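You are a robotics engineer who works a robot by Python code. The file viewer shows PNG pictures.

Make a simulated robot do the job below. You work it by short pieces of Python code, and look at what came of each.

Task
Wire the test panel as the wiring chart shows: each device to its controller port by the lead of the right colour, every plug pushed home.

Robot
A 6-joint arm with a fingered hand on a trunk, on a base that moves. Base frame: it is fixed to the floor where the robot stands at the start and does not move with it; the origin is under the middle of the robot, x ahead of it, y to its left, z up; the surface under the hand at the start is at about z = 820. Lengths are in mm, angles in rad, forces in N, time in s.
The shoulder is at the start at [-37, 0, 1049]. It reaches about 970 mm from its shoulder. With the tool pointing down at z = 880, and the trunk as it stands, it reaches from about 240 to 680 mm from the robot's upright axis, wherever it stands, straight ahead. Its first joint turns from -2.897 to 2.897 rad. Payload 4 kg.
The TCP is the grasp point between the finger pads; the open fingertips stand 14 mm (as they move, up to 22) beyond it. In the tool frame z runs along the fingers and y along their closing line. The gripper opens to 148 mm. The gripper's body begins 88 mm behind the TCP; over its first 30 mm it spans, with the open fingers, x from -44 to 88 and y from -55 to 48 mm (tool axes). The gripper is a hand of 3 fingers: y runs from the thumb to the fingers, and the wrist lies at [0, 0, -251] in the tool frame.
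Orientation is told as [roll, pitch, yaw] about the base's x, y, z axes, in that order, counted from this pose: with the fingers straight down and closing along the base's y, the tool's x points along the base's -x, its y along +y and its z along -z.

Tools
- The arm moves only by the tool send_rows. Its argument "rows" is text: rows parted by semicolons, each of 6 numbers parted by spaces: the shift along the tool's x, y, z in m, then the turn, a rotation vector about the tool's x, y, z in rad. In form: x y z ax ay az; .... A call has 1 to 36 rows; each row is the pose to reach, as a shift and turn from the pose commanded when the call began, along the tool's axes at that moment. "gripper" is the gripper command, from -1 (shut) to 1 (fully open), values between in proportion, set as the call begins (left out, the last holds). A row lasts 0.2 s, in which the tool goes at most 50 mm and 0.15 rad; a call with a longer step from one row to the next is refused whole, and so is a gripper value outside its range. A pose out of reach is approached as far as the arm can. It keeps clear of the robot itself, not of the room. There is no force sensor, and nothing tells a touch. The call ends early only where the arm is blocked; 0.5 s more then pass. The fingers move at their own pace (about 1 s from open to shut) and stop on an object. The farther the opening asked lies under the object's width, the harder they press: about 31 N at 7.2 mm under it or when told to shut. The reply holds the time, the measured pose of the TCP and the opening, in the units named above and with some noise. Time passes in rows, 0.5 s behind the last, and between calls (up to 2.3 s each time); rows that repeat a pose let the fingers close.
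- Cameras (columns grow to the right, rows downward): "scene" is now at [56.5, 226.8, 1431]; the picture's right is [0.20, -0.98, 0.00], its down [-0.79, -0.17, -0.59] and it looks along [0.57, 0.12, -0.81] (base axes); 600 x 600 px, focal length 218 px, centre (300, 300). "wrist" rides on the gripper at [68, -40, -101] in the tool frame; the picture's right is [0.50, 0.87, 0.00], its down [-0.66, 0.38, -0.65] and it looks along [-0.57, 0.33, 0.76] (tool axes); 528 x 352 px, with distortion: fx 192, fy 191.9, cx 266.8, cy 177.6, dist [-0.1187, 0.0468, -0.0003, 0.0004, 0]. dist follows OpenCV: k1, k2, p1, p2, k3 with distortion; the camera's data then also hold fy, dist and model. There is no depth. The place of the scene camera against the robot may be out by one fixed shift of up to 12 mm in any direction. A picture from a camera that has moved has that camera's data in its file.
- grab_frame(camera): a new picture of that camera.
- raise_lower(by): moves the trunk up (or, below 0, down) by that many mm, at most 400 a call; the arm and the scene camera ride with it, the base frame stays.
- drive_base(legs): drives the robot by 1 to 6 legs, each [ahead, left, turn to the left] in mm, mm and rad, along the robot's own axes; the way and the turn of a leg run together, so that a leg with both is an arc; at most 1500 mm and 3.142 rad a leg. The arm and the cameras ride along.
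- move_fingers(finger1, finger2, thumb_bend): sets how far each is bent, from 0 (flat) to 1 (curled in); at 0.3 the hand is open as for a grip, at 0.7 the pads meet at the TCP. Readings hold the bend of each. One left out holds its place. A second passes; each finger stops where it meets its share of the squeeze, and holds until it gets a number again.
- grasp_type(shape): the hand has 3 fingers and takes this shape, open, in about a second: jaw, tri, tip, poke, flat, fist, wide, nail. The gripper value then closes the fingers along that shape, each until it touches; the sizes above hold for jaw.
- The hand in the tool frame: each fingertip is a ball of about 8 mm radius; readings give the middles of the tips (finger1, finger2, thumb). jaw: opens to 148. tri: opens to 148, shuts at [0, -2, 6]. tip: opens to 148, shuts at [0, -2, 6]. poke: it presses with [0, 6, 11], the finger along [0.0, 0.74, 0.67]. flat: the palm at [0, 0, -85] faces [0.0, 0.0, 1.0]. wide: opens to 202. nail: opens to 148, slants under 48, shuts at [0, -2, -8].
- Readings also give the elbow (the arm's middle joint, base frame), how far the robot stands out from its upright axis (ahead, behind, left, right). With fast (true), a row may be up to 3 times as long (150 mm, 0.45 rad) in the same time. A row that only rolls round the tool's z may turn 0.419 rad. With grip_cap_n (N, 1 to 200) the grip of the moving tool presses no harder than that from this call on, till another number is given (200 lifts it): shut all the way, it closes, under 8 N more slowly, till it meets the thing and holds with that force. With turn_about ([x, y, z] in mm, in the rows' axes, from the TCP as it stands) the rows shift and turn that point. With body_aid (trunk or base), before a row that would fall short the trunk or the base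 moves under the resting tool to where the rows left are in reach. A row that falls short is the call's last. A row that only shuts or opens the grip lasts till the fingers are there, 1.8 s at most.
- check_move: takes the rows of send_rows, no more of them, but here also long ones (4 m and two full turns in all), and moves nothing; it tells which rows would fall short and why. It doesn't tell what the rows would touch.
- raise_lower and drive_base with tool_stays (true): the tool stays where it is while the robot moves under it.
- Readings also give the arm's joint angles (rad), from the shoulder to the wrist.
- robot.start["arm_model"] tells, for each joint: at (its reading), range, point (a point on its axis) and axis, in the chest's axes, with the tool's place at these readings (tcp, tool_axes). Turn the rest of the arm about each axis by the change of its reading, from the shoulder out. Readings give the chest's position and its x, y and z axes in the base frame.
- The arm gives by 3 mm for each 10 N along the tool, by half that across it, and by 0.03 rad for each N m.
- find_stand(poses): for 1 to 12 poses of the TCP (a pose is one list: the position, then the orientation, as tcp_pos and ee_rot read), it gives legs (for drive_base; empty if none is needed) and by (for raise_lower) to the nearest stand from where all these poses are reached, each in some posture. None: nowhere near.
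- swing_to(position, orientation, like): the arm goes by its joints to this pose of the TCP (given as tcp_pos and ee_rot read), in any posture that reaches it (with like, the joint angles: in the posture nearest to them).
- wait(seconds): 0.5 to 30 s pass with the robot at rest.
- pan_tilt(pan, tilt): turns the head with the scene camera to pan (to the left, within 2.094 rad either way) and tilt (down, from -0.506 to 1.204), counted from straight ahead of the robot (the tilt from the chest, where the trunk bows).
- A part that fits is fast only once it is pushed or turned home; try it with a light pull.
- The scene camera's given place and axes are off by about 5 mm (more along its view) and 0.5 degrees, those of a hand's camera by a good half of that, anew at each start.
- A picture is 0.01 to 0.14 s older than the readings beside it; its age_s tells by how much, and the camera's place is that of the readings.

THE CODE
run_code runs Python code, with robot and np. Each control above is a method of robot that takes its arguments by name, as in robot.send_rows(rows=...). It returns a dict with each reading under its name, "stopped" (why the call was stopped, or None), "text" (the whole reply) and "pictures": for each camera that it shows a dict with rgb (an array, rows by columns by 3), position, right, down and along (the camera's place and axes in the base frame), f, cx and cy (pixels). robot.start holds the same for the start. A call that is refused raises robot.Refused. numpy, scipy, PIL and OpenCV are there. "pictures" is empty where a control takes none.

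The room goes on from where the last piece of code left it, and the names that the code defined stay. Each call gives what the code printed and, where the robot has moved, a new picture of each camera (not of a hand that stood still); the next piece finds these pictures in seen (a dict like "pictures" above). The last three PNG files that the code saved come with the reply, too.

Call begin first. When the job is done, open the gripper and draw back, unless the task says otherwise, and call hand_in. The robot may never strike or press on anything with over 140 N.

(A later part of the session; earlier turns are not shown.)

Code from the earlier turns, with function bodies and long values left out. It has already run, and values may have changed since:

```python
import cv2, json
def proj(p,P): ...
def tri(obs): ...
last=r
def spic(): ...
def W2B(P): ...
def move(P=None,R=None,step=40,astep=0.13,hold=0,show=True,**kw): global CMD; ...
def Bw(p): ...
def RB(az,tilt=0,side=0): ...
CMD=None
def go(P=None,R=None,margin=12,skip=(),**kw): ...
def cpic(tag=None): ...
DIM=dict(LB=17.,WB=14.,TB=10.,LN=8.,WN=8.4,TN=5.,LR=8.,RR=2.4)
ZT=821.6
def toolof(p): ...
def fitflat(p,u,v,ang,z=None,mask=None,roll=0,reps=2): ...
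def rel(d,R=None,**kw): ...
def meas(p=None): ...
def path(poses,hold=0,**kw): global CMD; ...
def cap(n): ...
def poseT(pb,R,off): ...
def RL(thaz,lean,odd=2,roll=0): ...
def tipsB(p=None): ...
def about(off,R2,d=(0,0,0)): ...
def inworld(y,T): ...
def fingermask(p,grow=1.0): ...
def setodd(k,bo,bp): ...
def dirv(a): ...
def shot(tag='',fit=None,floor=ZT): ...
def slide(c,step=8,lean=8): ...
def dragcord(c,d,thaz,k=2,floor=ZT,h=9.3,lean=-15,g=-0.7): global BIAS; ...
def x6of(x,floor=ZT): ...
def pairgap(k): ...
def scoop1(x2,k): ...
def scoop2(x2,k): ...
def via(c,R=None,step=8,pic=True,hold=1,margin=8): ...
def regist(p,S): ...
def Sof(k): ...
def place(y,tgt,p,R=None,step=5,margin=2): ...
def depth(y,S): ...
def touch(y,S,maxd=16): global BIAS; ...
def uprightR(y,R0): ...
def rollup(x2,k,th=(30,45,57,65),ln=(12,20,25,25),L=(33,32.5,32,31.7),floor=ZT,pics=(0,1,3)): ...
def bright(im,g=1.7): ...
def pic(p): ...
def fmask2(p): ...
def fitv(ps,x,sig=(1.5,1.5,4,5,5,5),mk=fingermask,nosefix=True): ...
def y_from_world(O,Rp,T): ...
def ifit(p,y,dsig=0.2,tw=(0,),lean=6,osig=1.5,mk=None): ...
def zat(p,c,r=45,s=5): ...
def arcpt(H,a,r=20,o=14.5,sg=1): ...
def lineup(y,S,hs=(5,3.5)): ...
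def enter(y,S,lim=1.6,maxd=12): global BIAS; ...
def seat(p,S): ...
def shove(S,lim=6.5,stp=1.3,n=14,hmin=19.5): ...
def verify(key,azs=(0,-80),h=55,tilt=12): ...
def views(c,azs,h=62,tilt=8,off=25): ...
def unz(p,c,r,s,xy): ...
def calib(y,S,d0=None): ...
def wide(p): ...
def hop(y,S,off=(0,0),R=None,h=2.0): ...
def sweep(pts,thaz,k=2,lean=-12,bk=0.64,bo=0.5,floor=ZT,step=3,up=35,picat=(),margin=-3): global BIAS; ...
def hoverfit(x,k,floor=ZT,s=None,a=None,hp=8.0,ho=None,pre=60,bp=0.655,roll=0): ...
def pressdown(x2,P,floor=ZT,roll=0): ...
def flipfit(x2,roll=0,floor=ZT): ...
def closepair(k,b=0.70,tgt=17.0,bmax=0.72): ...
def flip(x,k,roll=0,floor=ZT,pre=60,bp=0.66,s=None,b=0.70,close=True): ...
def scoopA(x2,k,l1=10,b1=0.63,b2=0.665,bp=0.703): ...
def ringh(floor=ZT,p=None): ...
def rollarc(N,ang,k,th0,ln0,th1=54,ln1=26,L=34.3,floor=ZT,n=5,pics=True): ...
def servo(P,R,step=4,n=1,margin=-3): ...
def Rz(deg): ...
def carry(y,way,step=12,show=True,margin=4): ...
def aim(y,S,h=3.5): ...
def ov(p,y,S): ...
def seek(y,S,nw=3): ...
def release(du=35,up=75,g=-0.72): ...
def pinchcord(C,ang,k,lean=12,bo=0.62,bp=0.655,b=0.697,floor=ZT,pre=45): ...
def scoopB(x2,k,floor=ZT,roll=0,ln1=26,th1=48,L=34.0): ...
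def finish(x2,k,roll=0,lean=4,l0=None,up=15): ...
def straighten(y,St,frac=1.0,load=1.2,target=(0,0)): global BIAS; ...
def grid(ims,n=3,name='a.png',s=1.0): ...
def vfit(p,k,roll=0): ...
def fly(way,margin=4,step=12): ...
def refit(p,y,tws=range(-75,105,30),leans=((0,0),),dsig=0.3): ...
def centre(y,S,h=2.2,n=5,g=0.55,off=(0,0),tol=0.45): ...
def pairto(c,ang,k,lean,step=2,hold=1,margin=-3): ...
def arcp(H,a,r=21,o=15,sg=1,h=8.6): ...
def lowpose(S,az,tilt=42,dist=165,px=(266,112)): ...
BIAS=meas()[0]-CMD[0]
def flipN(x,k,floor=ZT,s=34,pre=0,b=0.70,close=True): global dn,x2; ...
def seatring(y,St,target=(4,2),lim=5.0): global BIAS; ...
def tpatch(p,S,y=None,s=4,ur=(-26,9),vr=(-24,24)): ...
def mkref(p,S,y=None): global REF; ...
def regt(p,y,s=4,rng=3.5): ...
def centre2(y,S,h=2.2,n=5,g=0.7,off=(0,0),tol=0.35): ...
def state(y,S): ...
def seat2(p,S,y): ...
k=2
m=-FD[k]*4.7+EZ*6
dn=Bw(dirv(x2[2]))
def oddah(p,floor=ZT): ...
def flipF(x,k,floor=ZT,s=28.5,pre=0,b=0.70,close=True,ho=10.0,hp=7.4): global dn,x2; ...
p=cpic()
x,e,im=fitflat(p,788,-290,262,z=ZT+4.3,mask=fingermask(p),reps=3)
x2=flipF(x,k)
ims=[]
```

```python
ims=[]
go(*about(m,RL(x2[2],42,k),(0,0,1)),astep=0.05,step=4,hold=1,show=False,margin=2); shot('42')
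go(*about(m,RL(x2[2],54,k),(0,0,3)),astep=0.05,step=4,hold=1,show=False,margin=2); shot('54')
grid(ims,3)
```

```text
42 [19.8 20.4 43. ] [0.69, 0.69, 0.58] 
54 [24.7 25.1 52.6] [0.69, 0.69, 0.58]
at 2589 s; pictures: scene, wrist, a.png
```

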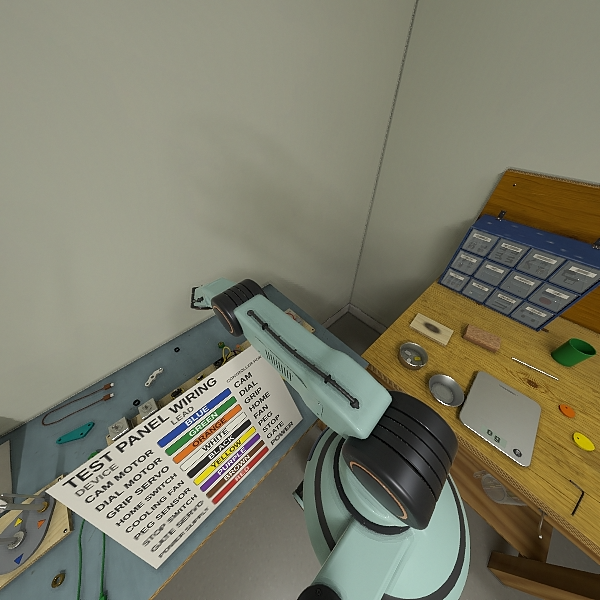

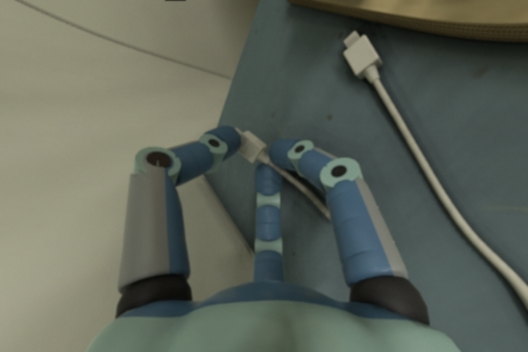

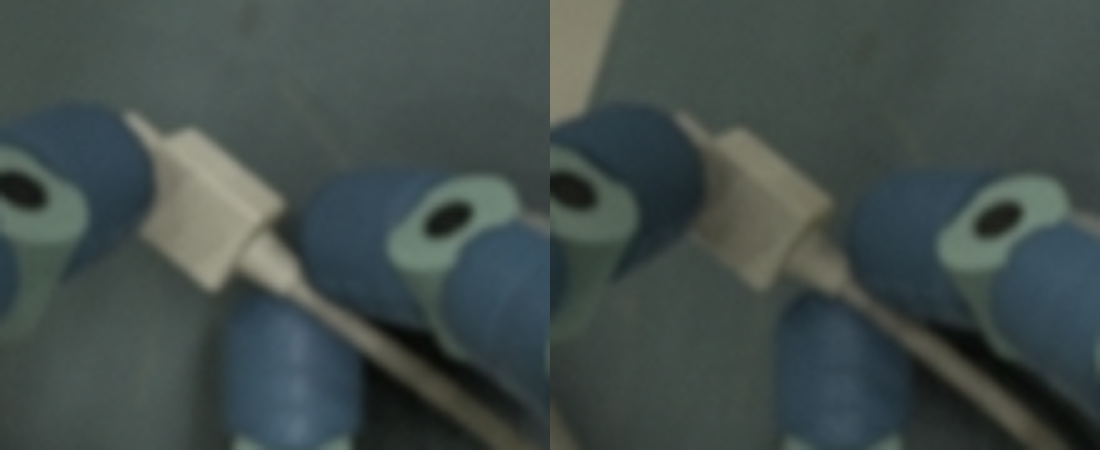

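```python
ims=[]
go(*about(m,RL(x2[2],38,k),(0,0,4)),astep=0.06,step=4,hold=1,show=False,margin=2)
for b in (0.605,0.63,0.655):
    setodd(k,b,None); shot('b gap %s'%pairgap(k))
grid([bright(i,1.2) for i in ims],3)
```

```text
b gap 15.6 [28.2 29.1 47.7] [0.69, 0.7, 0.61] 
b gap 15.3 [28.2 27.8 44. ] [0.69, 0.69, 0.63] 
b gap 15.1 [27.9 28.6 40.8] [0.69, 0.7, 0.66]
at 2593 s; pictures: scene, wrist, a.png
```

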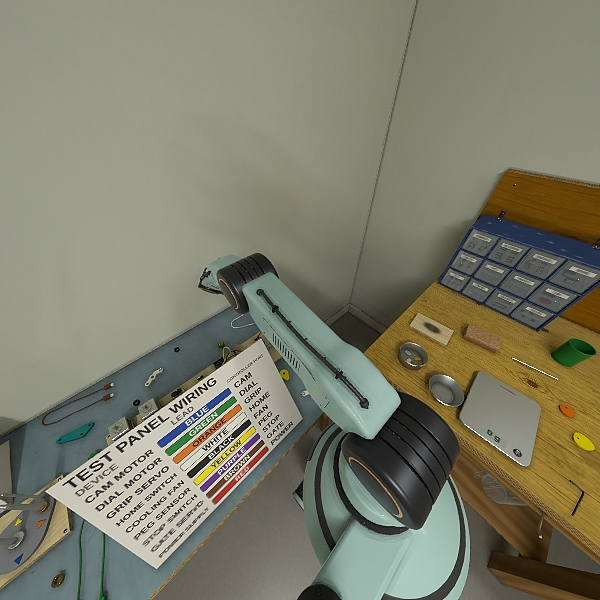

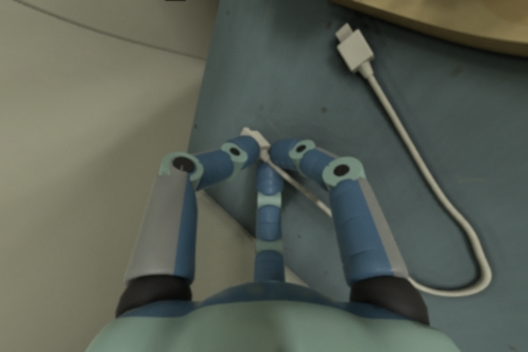

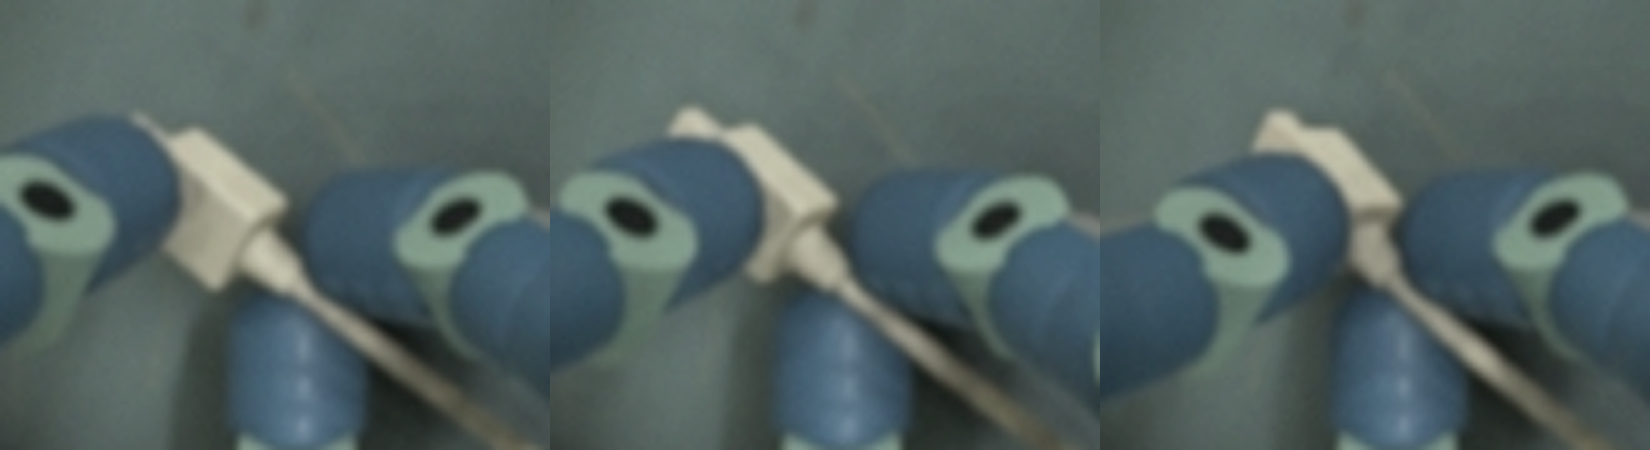

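```python
ims=[]
for b in (0.672,0.686):
    setodd(k,b,None); shot('b gap %s'%pairgap(k))
y,p=finish(x2,k,lean=0,up=18)
y=refit(p,[0,0,28,-8,-25,0],tws=(-15,0,15),leans=((0,0),(0,-10),(6,8)),dsig=1.5); pic(p)
grid(ims,4,s=0.85)
```

```text
b gap 16.1 [27.7 28.6 38.8] [0.69, 0.69, 0.67] 
b gap 15.7 [28.6 28.2 38.5] [0.68, 0.7, 0.69] 
c [27.7 27.9 36.5] [0.69, 0.69, 0.7] 
held [60.  59.8 60. ] [0.69, 0.69, 0.69] 
(np.float64(4.8), [2.6, -1.4, 29.2, -12.5, -5.5, 20.4])
(np.float64(7.0), [0.3, -0.2, 29.7, -10.0, -14.5, -20.1])
(np.float64(7.6), [-0.5, -0.8, 31.3, -8.6, -10.8, -22.9])
(np.float64(8.2), [3.7, -0.0, 28.6, -10.8, -6.7, 4.8])
(array([ 797.8, -277.4,  845.7]), 'lean u,v', array([11.3, -7.8]), 'yaw', np.float64(-30.2))
(np.float64(6.6), [1.8, -2.0, 27.8, -12.0, -12.6, -19.1])
(np.float64(7.9), [2.7, -2.4, 29.0, -14.1, -14.4, -16.8])
(np.float64(8.0), [2.6, -2.4, 29.5, -14.3, -14.0, -16.5])
(np.float64(8.0), [2.6, -2.3, 29.2, -14.0, -14.3, -17.3])
(array([ 797.2, -282.2,  847.7]), 'lean u,v', array([  9.6, -14.5]), 'yaw', np.float64(10.2))
at 2600 s; pictures: scene, wrist, a.png
```

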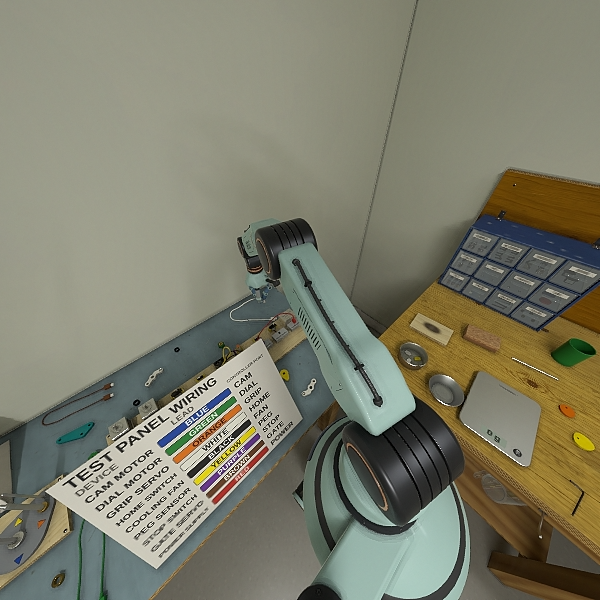

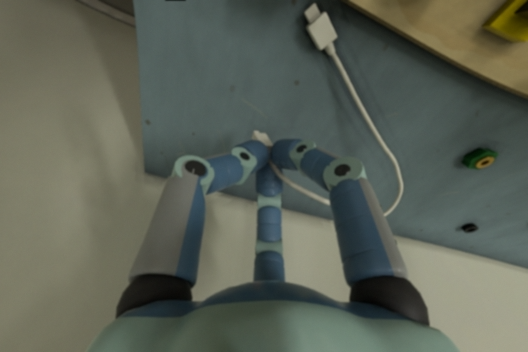

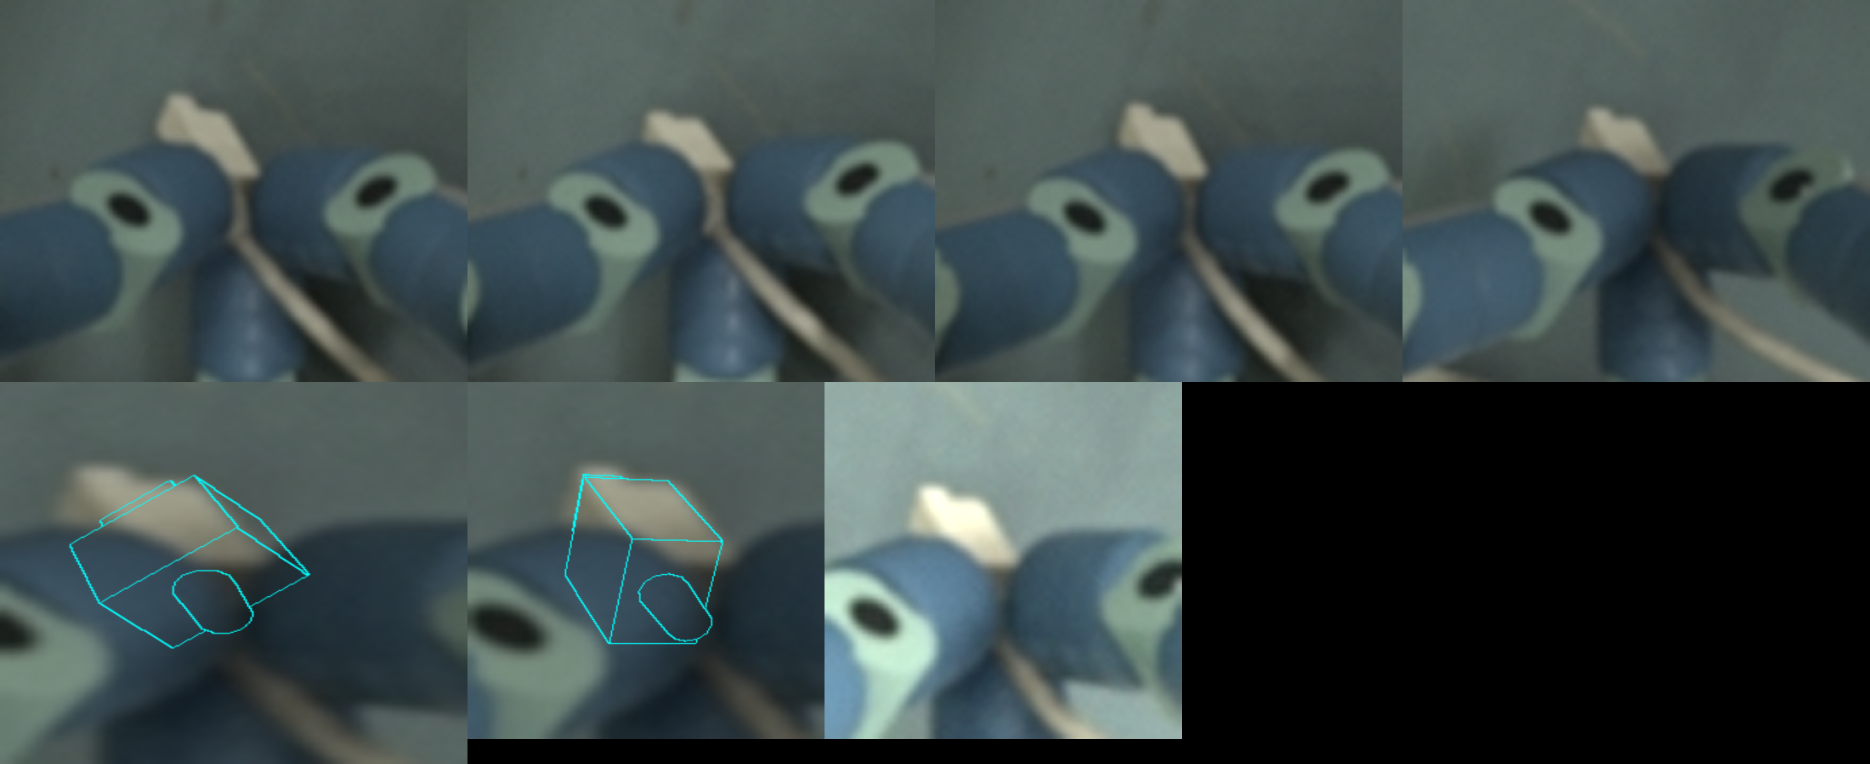

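```python
ims=[]
ifit.__defaults__=(0.2,(0,),8,0.6,None)
c0=np.mean(last['fingertips'],0); print(np.round(c0,1))
y=np.array([0.5,-0.5,28.5,-9,-15,-19.]); y,im=ifit(p,y,dsig=1); ims.append(cv2.resize(im[:,:im.shape[1]//2],(420,420)))
St=np.array([780.,-265,ZT])
p=place(y,St+[0,0,7],p,uprightR(y,CMD[1])); y,im=ifit(p,y); y=touch(y,St); p=cpic(); y,im=ifit(p,y); ims.append(cv2.resize(im[:,:im.shape[1]//2],(420,420)))
y,p=seatring(y,St,target=(6,4),lim=4.5); y,im=ifit(p,y); ims.append(cv2.resize(im[:,:im.shape[1]//2],(420,420)))
grid(ims,4)
```

```text
[-0.   0.3  6.2]
fit [  1.5  -1.1  28.8 -11.8 -13.4 -21.2] 6.5 [ 797.6 -282.1  846.8] lean u,v [  9.2 -15.3] yaw 12.2
fit [  2.1  -1.5  28.8 -10.7 -11.7 -17.1] 9.9 [ 777.5 -263.6  829.5] lean u,v [-0.9  1.8] yaw 7.2
touch [(np.float64(5.6), np.float64(0.0)), (np.float64(3.9), np.float64(0.0)), (np.float64(2.3), np.float64(-0.1)), (np.float64(1.3), np.float64(0.5)), (np.float64(-1.7), np.float64(-0.8)), (np.float64(-2.0), np.float64(0.4)), (np.float64(-2.8), np.float64(1.3)), (np.float64(-3.1), np.float64(2.5))] d 26.0
fit [  1.9  -1.2  25.9 -10.4 -14.2 -20.2] 5.9 [ 777.8 -264.6  826.2] lean u,v [-1.7 -0.5] yaw 10.5
fit [  1.8  -0.9  25.9 -10.1 -15.2 -19.7] 6.6 [ 779.3 -264.3  826.9] lean u,v [-0.3 -1. ] yaw 10.2
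fit [  2.8  -1.6  25.9   3.    4.1 -21.2] 10.6 [ 781.5 -266.   822.3] lean u,v [ 2.9 -0.3] yaw 12.1
[(np.float64(0.3), np.float64(3.1)), (np.float64(-0.5), np.float64(3.6)), (np.float64(-0.7), np.float64(4.8))]
fit [  3.5  -1.8  27.2  -6.7  -5.3 -15.2] 6.9 [ 785.  -273.   829.6] lean u,v [ 10.9 -11. ] yaw 7.0
fit [  3.5  -1.8  27.2  -6.7  -5.3 -15.2] 6.9 [ 785.  -273.   829.6] lean u,v [ 10.9 -11. ] yaw 7.0
at 2618 s; pictures: scene, wrist, a.png
```

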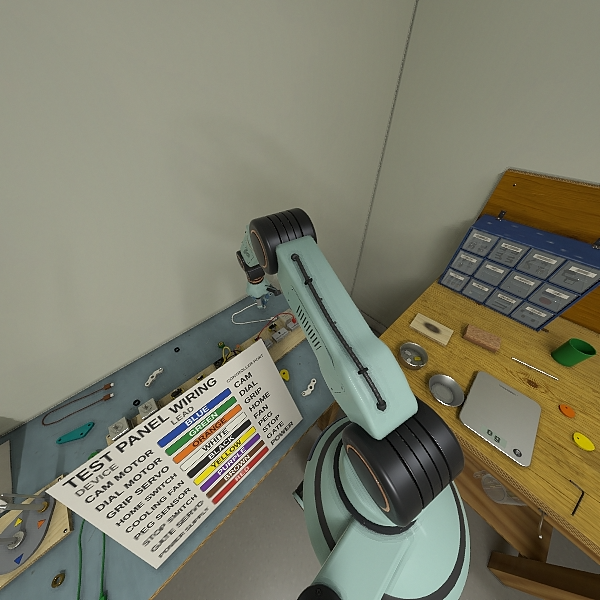

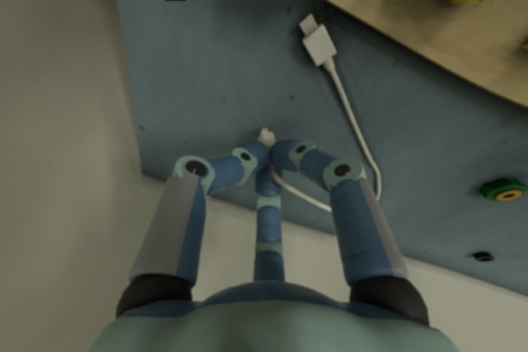

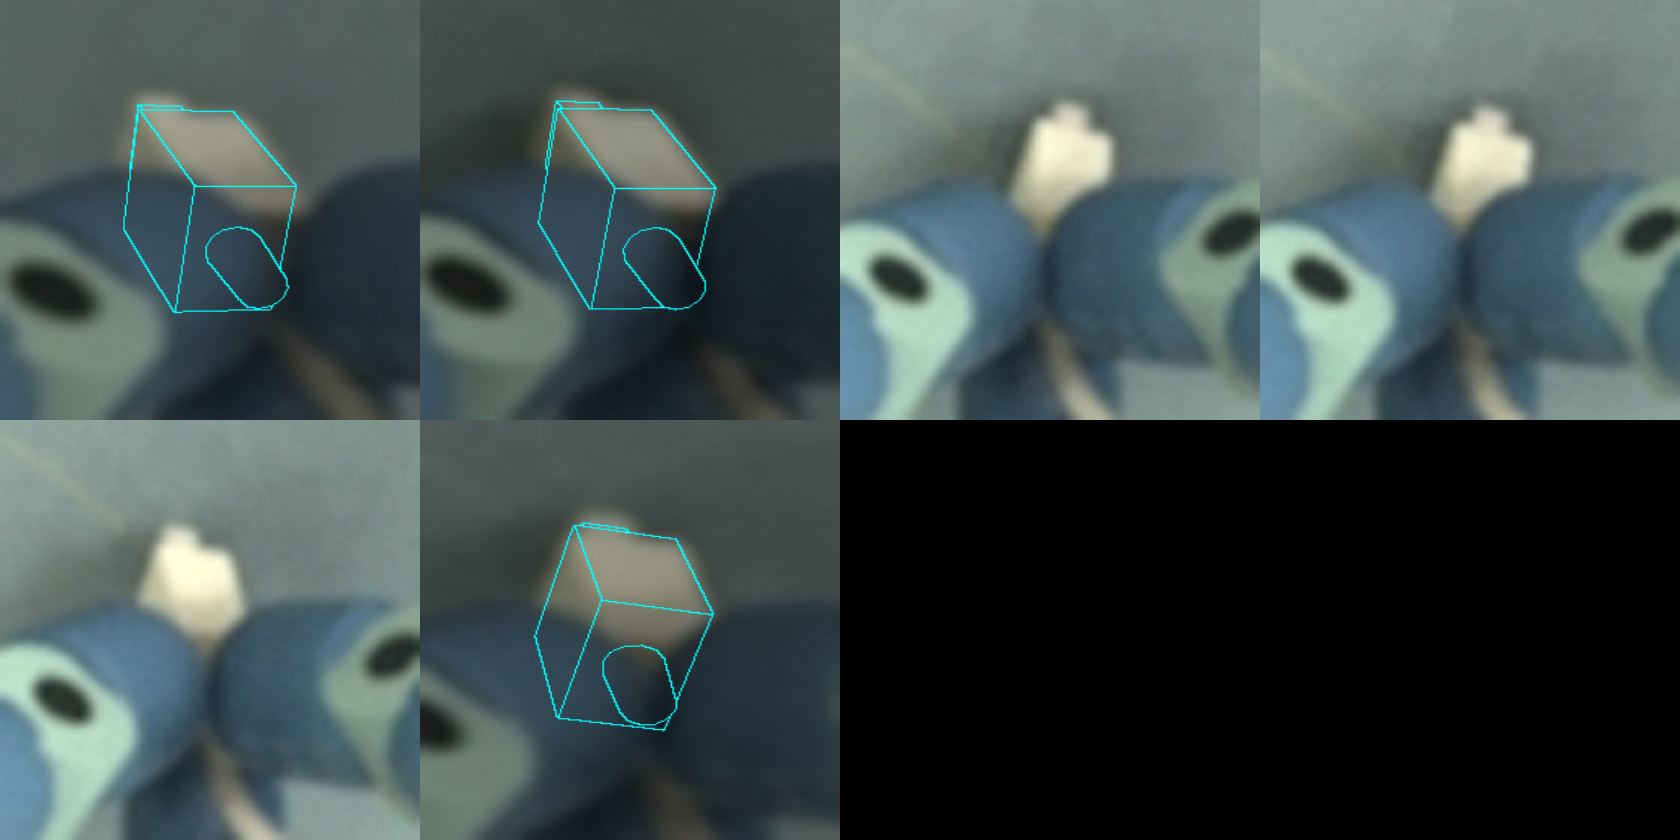

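```python
ims=[]
from scipy.optimize import least_squares
def nosepx(y,p):
    O,Rp=inworld(y,toolof(p)); C=[O+Rp@[DIM['LN'],a*4.05,b*2] for a,b in [(1,0),(-1,0),(0,1),(0,-1)]]
    Q=proj(p,np.array(C)); return Q
def setlean(y,p,px):
    i=np.argmin(np.linalg.norm(nosepx(y,p)-px,axis=1)+0.5*nosepx(y,p)[:,1]); 
    def f(l): z=y.copy(); z[3:5]=l; return nosepx(z,p)[i]-px
    z=y.copy(); z[3:5]=least_squares(f,y[3:5]).x; return z
y=setlean(np.array([0.3,0,27,1,-8,-15.]),p,np.array([264.3,127.2])); print(np.round(y,1)); ov(p,y,St)
p=place(y,St+[0,0,7],p,uprightR(y,CMD[1])); y=touch(y,St); p=cpic(); ov(p,y,St); pic(p)
grid(ims,3)
```

```text
[  0.3   0.   27.    1.7 -10.2 -15. ]
touch [(np.float64(4.3), np.float64(-0.4)), (np.float64(2.3), np.float64(-0.9)), (np.float64(1.2), np.float64(-0.4)), (np.float64(0.4), np.float64(0.5)), (np.float64(-0.1), np.float64(1.6)), (np.float64(-1.3), np.float64(1.9)), (np.float64(-1.9), np.float64(3.0))] d 25.5
at 2625 s; pictures: scene, wrist, a.png
```

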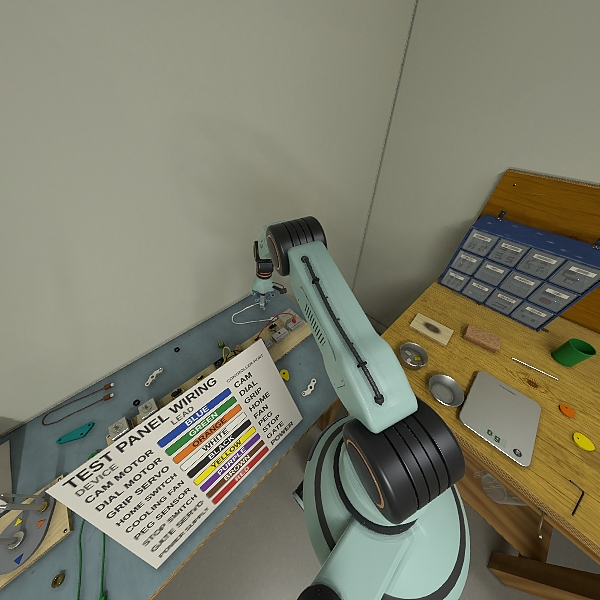

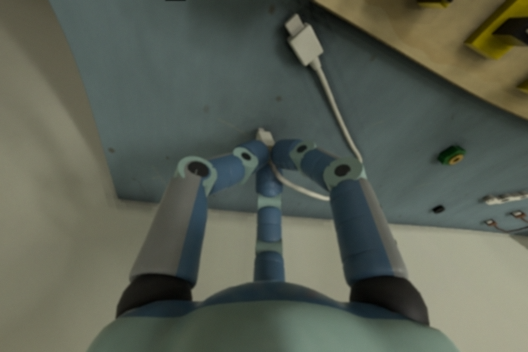

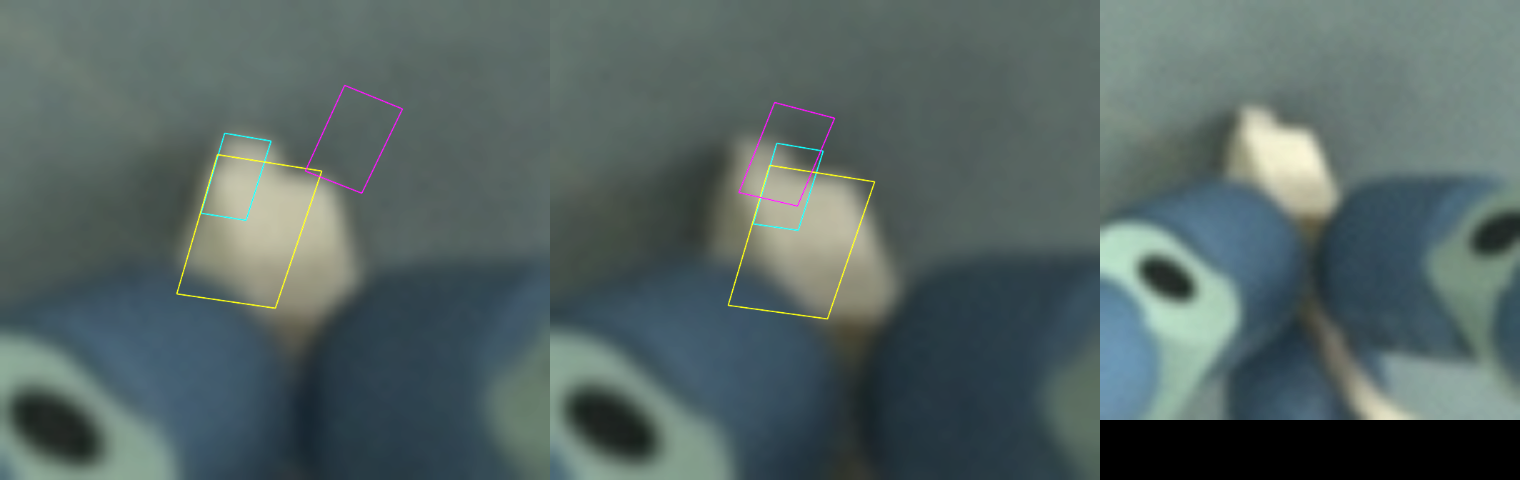

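```python
ims=[]
y[2]=26.5; y=setlean(y,p,np.array([235+157/6-.5,110+105/6-.5])); print(np.round(y,1))
def seatring2(y,St,target=(4,2),lim=5.5,dmin=23.0):
    global BIAS
    p=place(y,St+[0,0,5],cpic(),uprightR(y,CMD[1]))
    BIAS=meas()[0]-CMD[0]; n,er,p=depth(y,St); rel([0,0,-n[2]-1.2],step=2,hold=1,show=False)
    y2=y.copy(); y2[3:5]=target; P0,R0=CMD; R2=uprightR(y2,R0)
    go(*about(np.array([y[0],y[1],6.]),R2),astep=0.05,step=3,hold=2,show=False,margin=1); p=cpic(); pic(p)
    log=[]
    for i in range(9):
        rel([0,0,-1.3],hold=1,show=False); n,er,p=depth(y2,St); log.append((round(n[2],1),round(er[2],1)))
        if er[2]>lim or y2[2]+n[2]<dmin: break
    print(log); pic(p); y2[2]+=n[2]+0.3*er[2]
    rel([0,0,er[2]+7],step=3,hold=2,show=False); p=cpic(); pic(p); return y2,p
y,p=seatring2(y,St,target=(8,9),lim=6.5); print(y)
grid(ims,3)
```

```text
[  0.3   0.   26.5   0.3 -15.3 -15. ]
[(np.float64(0.5), np.float64(3.0)), (np.float64(-0.7), np.float64(3.1)), (np.float64(-1.1), np.float64(4.0)), (np.float64(-1.1), np.float64(5.3)), (np.float64(-1.5), np.float64(6.2)), (np.float64(-3.0), np.float64(6.0)), (np.float64(-3.3), np.float64(7.0))]
[  0.3   0.   25.3   8.    9.  -15. ]
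at 2635 s; pictures: scene, wrist, a.png
```

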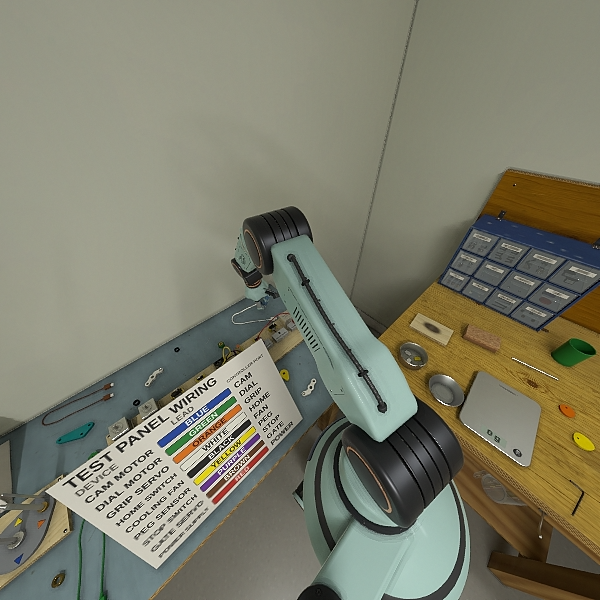

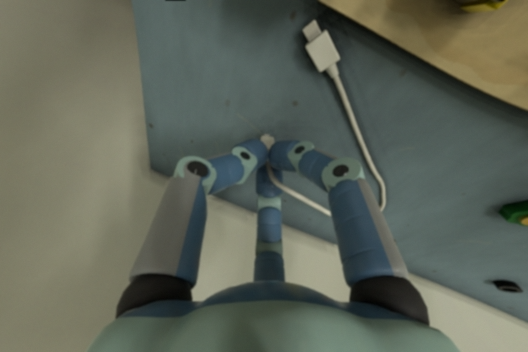

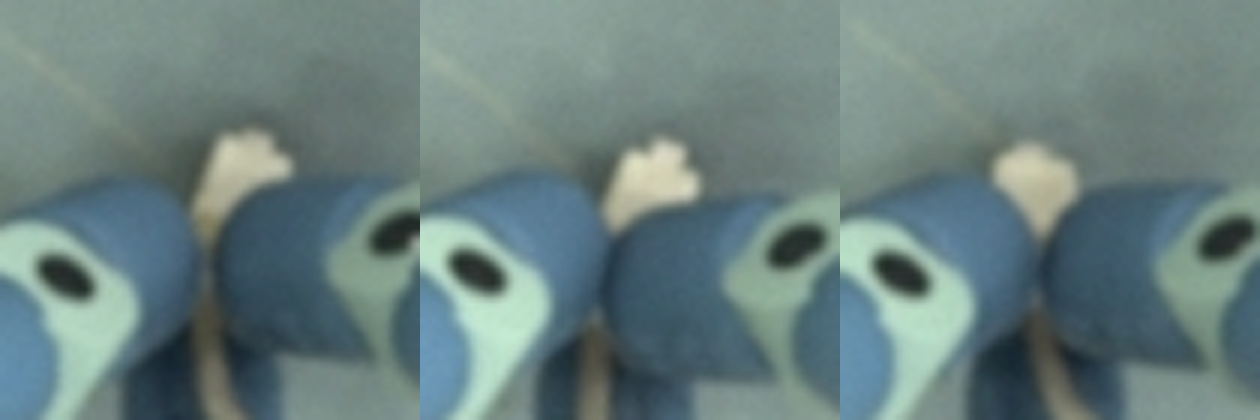

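```python
ims=[]
y=setlean(np.array([0.3,0,24.5,0,-5,-15.]),p,np.array([265.8,133.2])); print(np.round(y,1)); ov(p,y,St)
p=place(y,St+[0,0,7],p,uprightR(y,CMD[1])); pic(p)
def touch2(y,S,maxd=16,lim=1.5):
    global BIAS
    BIAS=meas()[0]-CMD[0]; log=[]
    for i in range(int(maxd/1.4)):
        rel([0,0,-1.4],hold=1,show=False); n,er,p=depth(y,S); log.append((round(n[2],1),round(er[2],1)))
        if er[2]>lim and len(log)>1 and log[-2][1]>0.4: break
    else: print(log); raise RuntimeError('no touch')
    z0=np.mean([l[0]+0.3*l[1] for l in log[-2:]]); rel([0,0,er[2]+5],step=3,hold=3,show=False); y=y.copy(); y[2]+=z0; print('touch',log,'d',round(y[2],1)); return y
y=touch2(y,St); p=cpic(); ov(p,y,St); pic(p)
grid(ims,4,s=0.9)
```

```text
[  0.3   0.   24.5  -4.2  -4.8 -15. ]
touch [(np.float64(7.2), np.float64(0.9)), (np.float64(4.6), np.float64(-0.3)), (np.float64(2.3), np.float64(-1.3)), (np.float64(1.9), np.float64(-0.2)), (np.float64(1.6), np.float64(0.9)), (np.float64(-0.7), np.float64(-0.0)), (np.float64(0.2), np.float64(2.3)), (np.float64(-1.1), np.float64(2.4))] d 24.8
at 2642 s; pictures: scene, wrist, a.png
```

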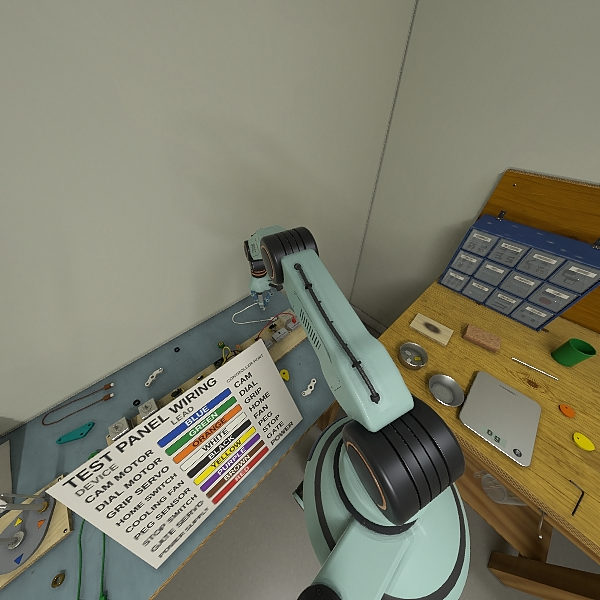

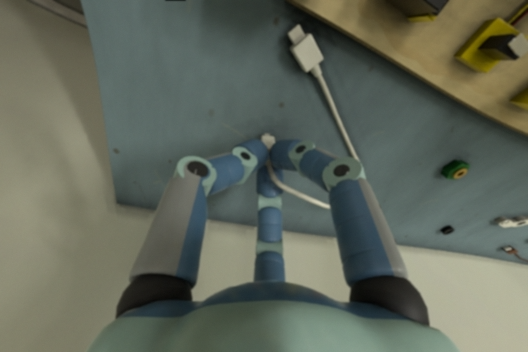

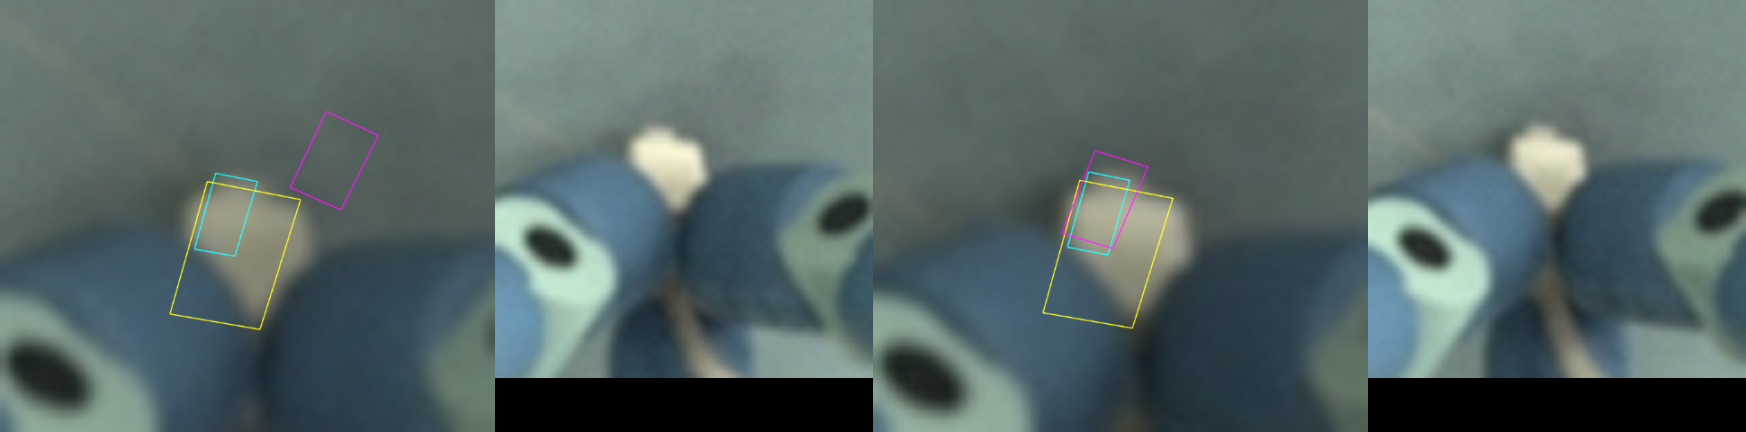

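```python
ims=[]
p=fly([((785,-240,920),20),((790,-190,1000),10),((790,-150,1070),0)])
sp=spic(); ims.append(cv2.resize(sp['rgb'][230:400,170:340],None,fx=3.1,fy=3.1,interpolation=cv2.INTER_CUBIC))
grid(ims,2)
```

```text
at 2648 s; pictures: scene, wrist, a.png
```

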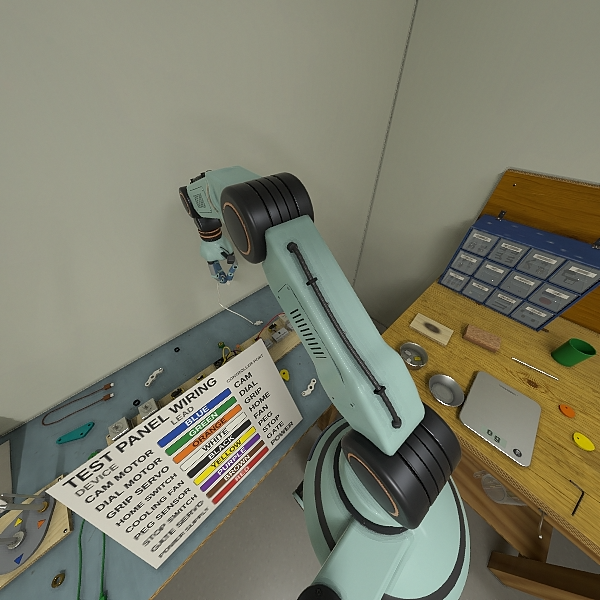

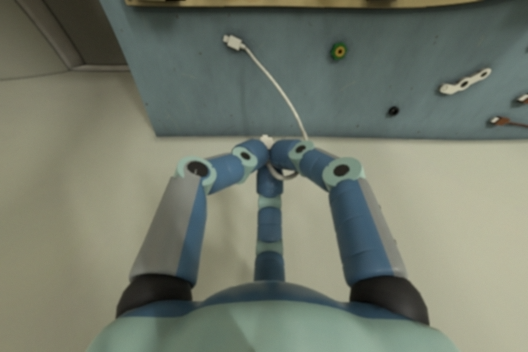

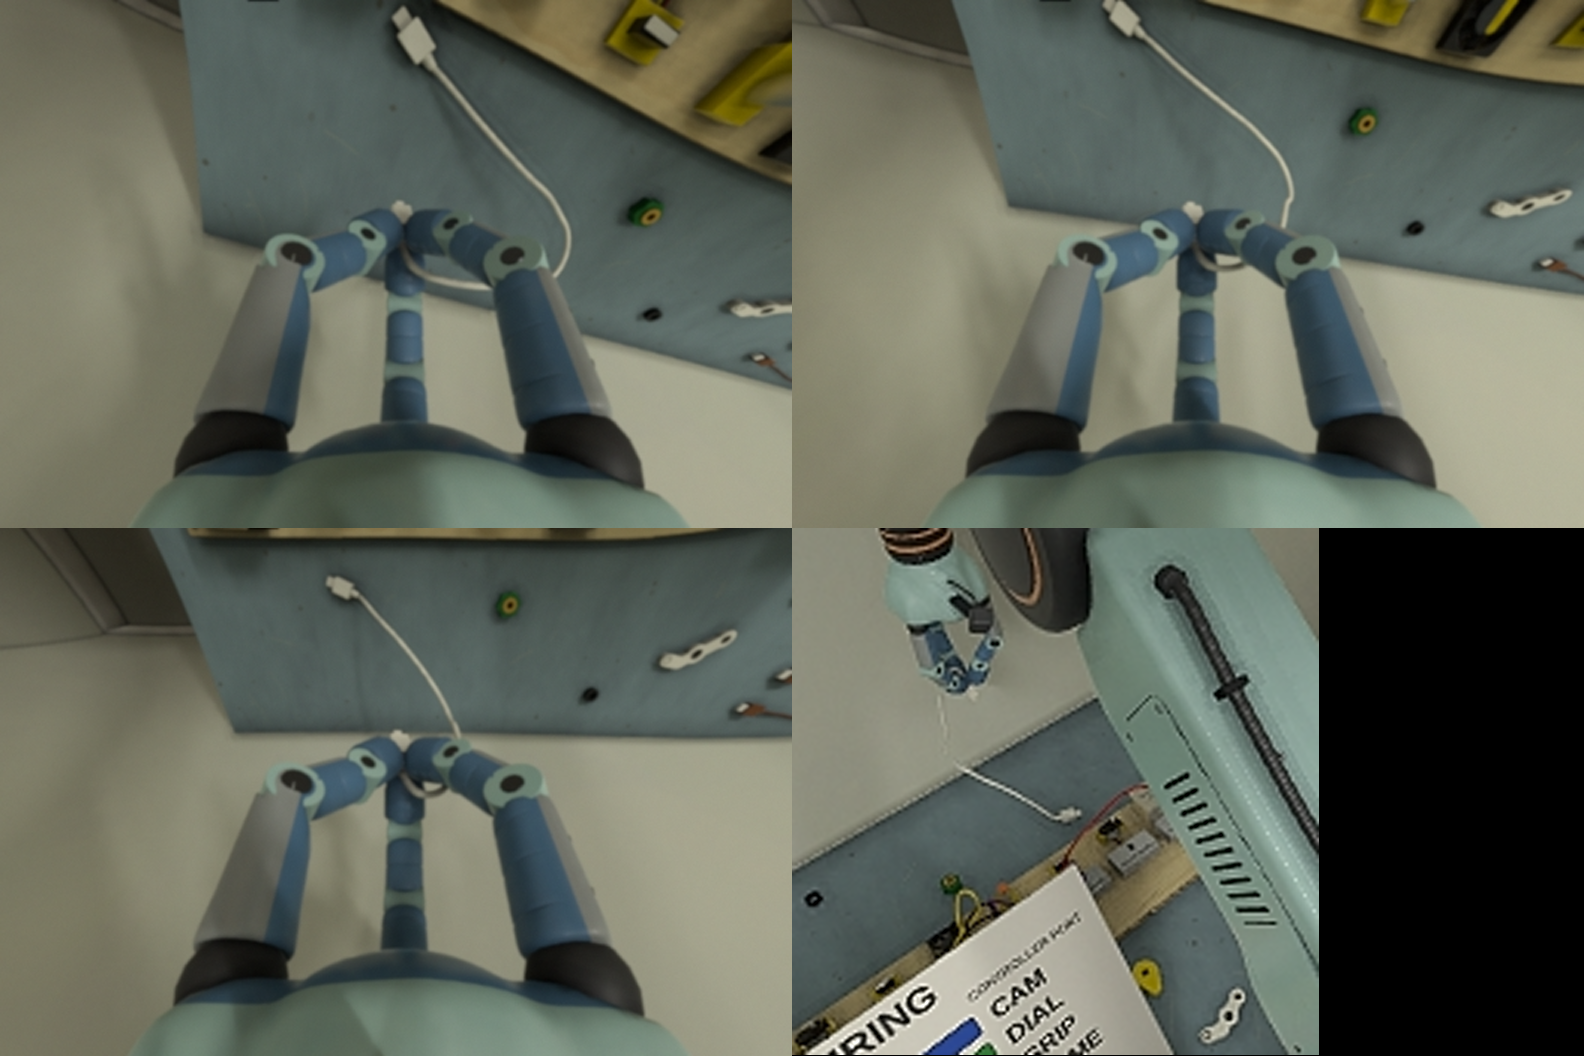

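```python
ims=[]
def sview(box=(170,230,340,400),s=3.1): sp=spic(); ims.append(cv2.resize(sp['rgb'][box[1]:box[3],box[0]:box[2]],None,fx=s,fy=s,interpolation=cv2.INTER_CUBIC))
p=fly([((795,-160,1150),0),((795,-160,1200),0)],step=10); sview((150,200,340,390),2.8)
grid(ims,3,s=0.9)
```

```text
at 2654 s; pictures: scene, wrist, a.png
```

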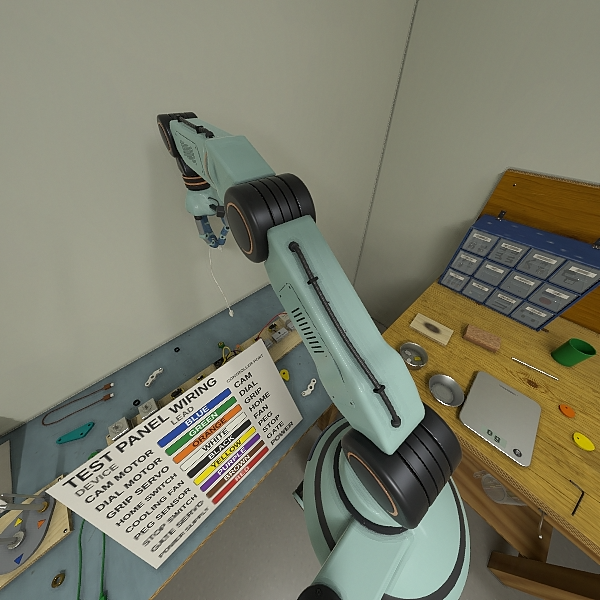

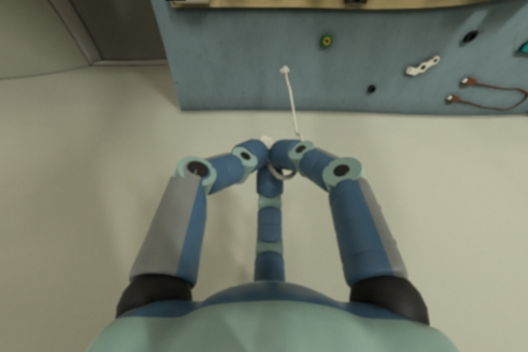

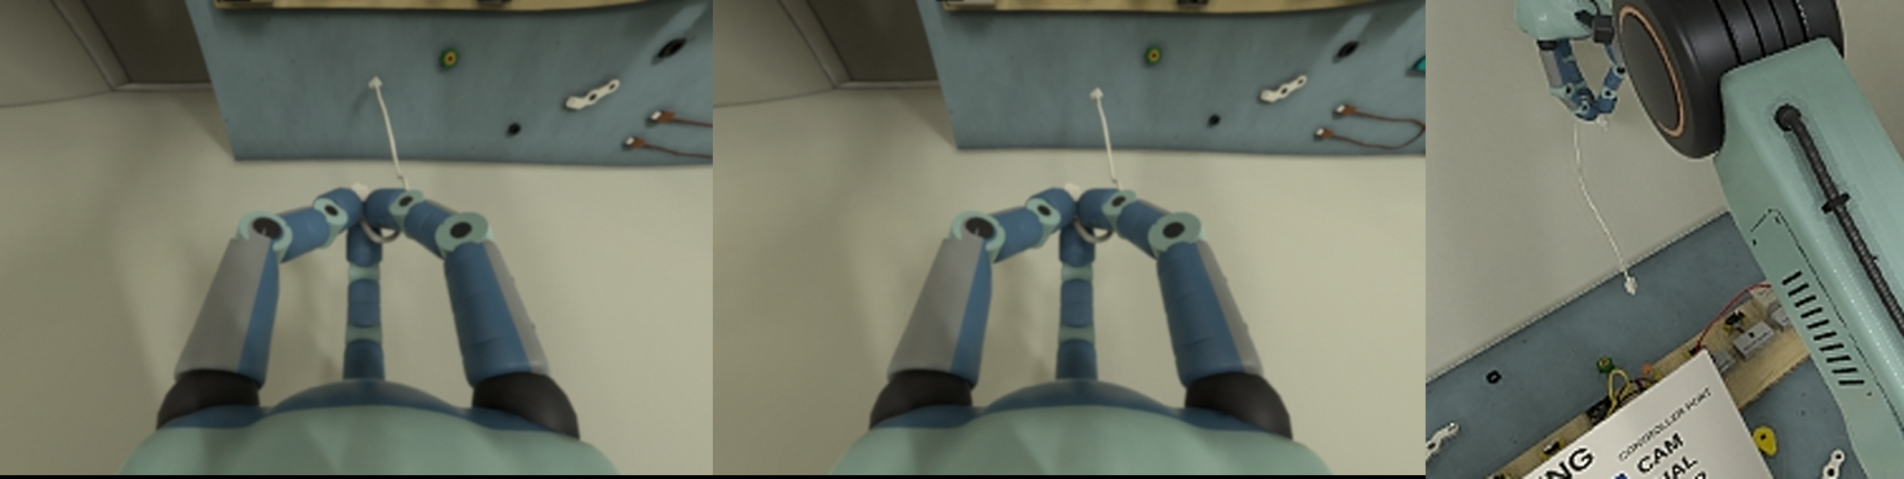

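```python
sp=spic(); p=cpic()
X=tri([(p,285,70),(sp,231,313)]); print(X)
X=X[0] if isinstance(X,tuple) else X
print(W2B(X), W2B(X)-tipsB(p).mean(0))
```

```text
(array([799.2,  18.9, 918.7]), [[-0.8, -0.5], [-0.4, 0.0]])
[ 788.4 -132.4  918.7] [  -6.9   30.3 -276.2]
at 2654 s; pictures: none, as the robot has not moved
```

```python
ims=[]
go(poseT((775,-25,1190),RB(5,0),[0,0,6]),RB(5,0),step=10,hold=6,show=False,margin=5)
p=fly([((772,-22,1118),5),((772,50,1070),8),((765,115,1010),10)],step=8)
p=fly([((700,120,975),12)],step=10)
grid(ims,2)
```

```text
at 2669 s; pictures: scene, wrist, a.png
```

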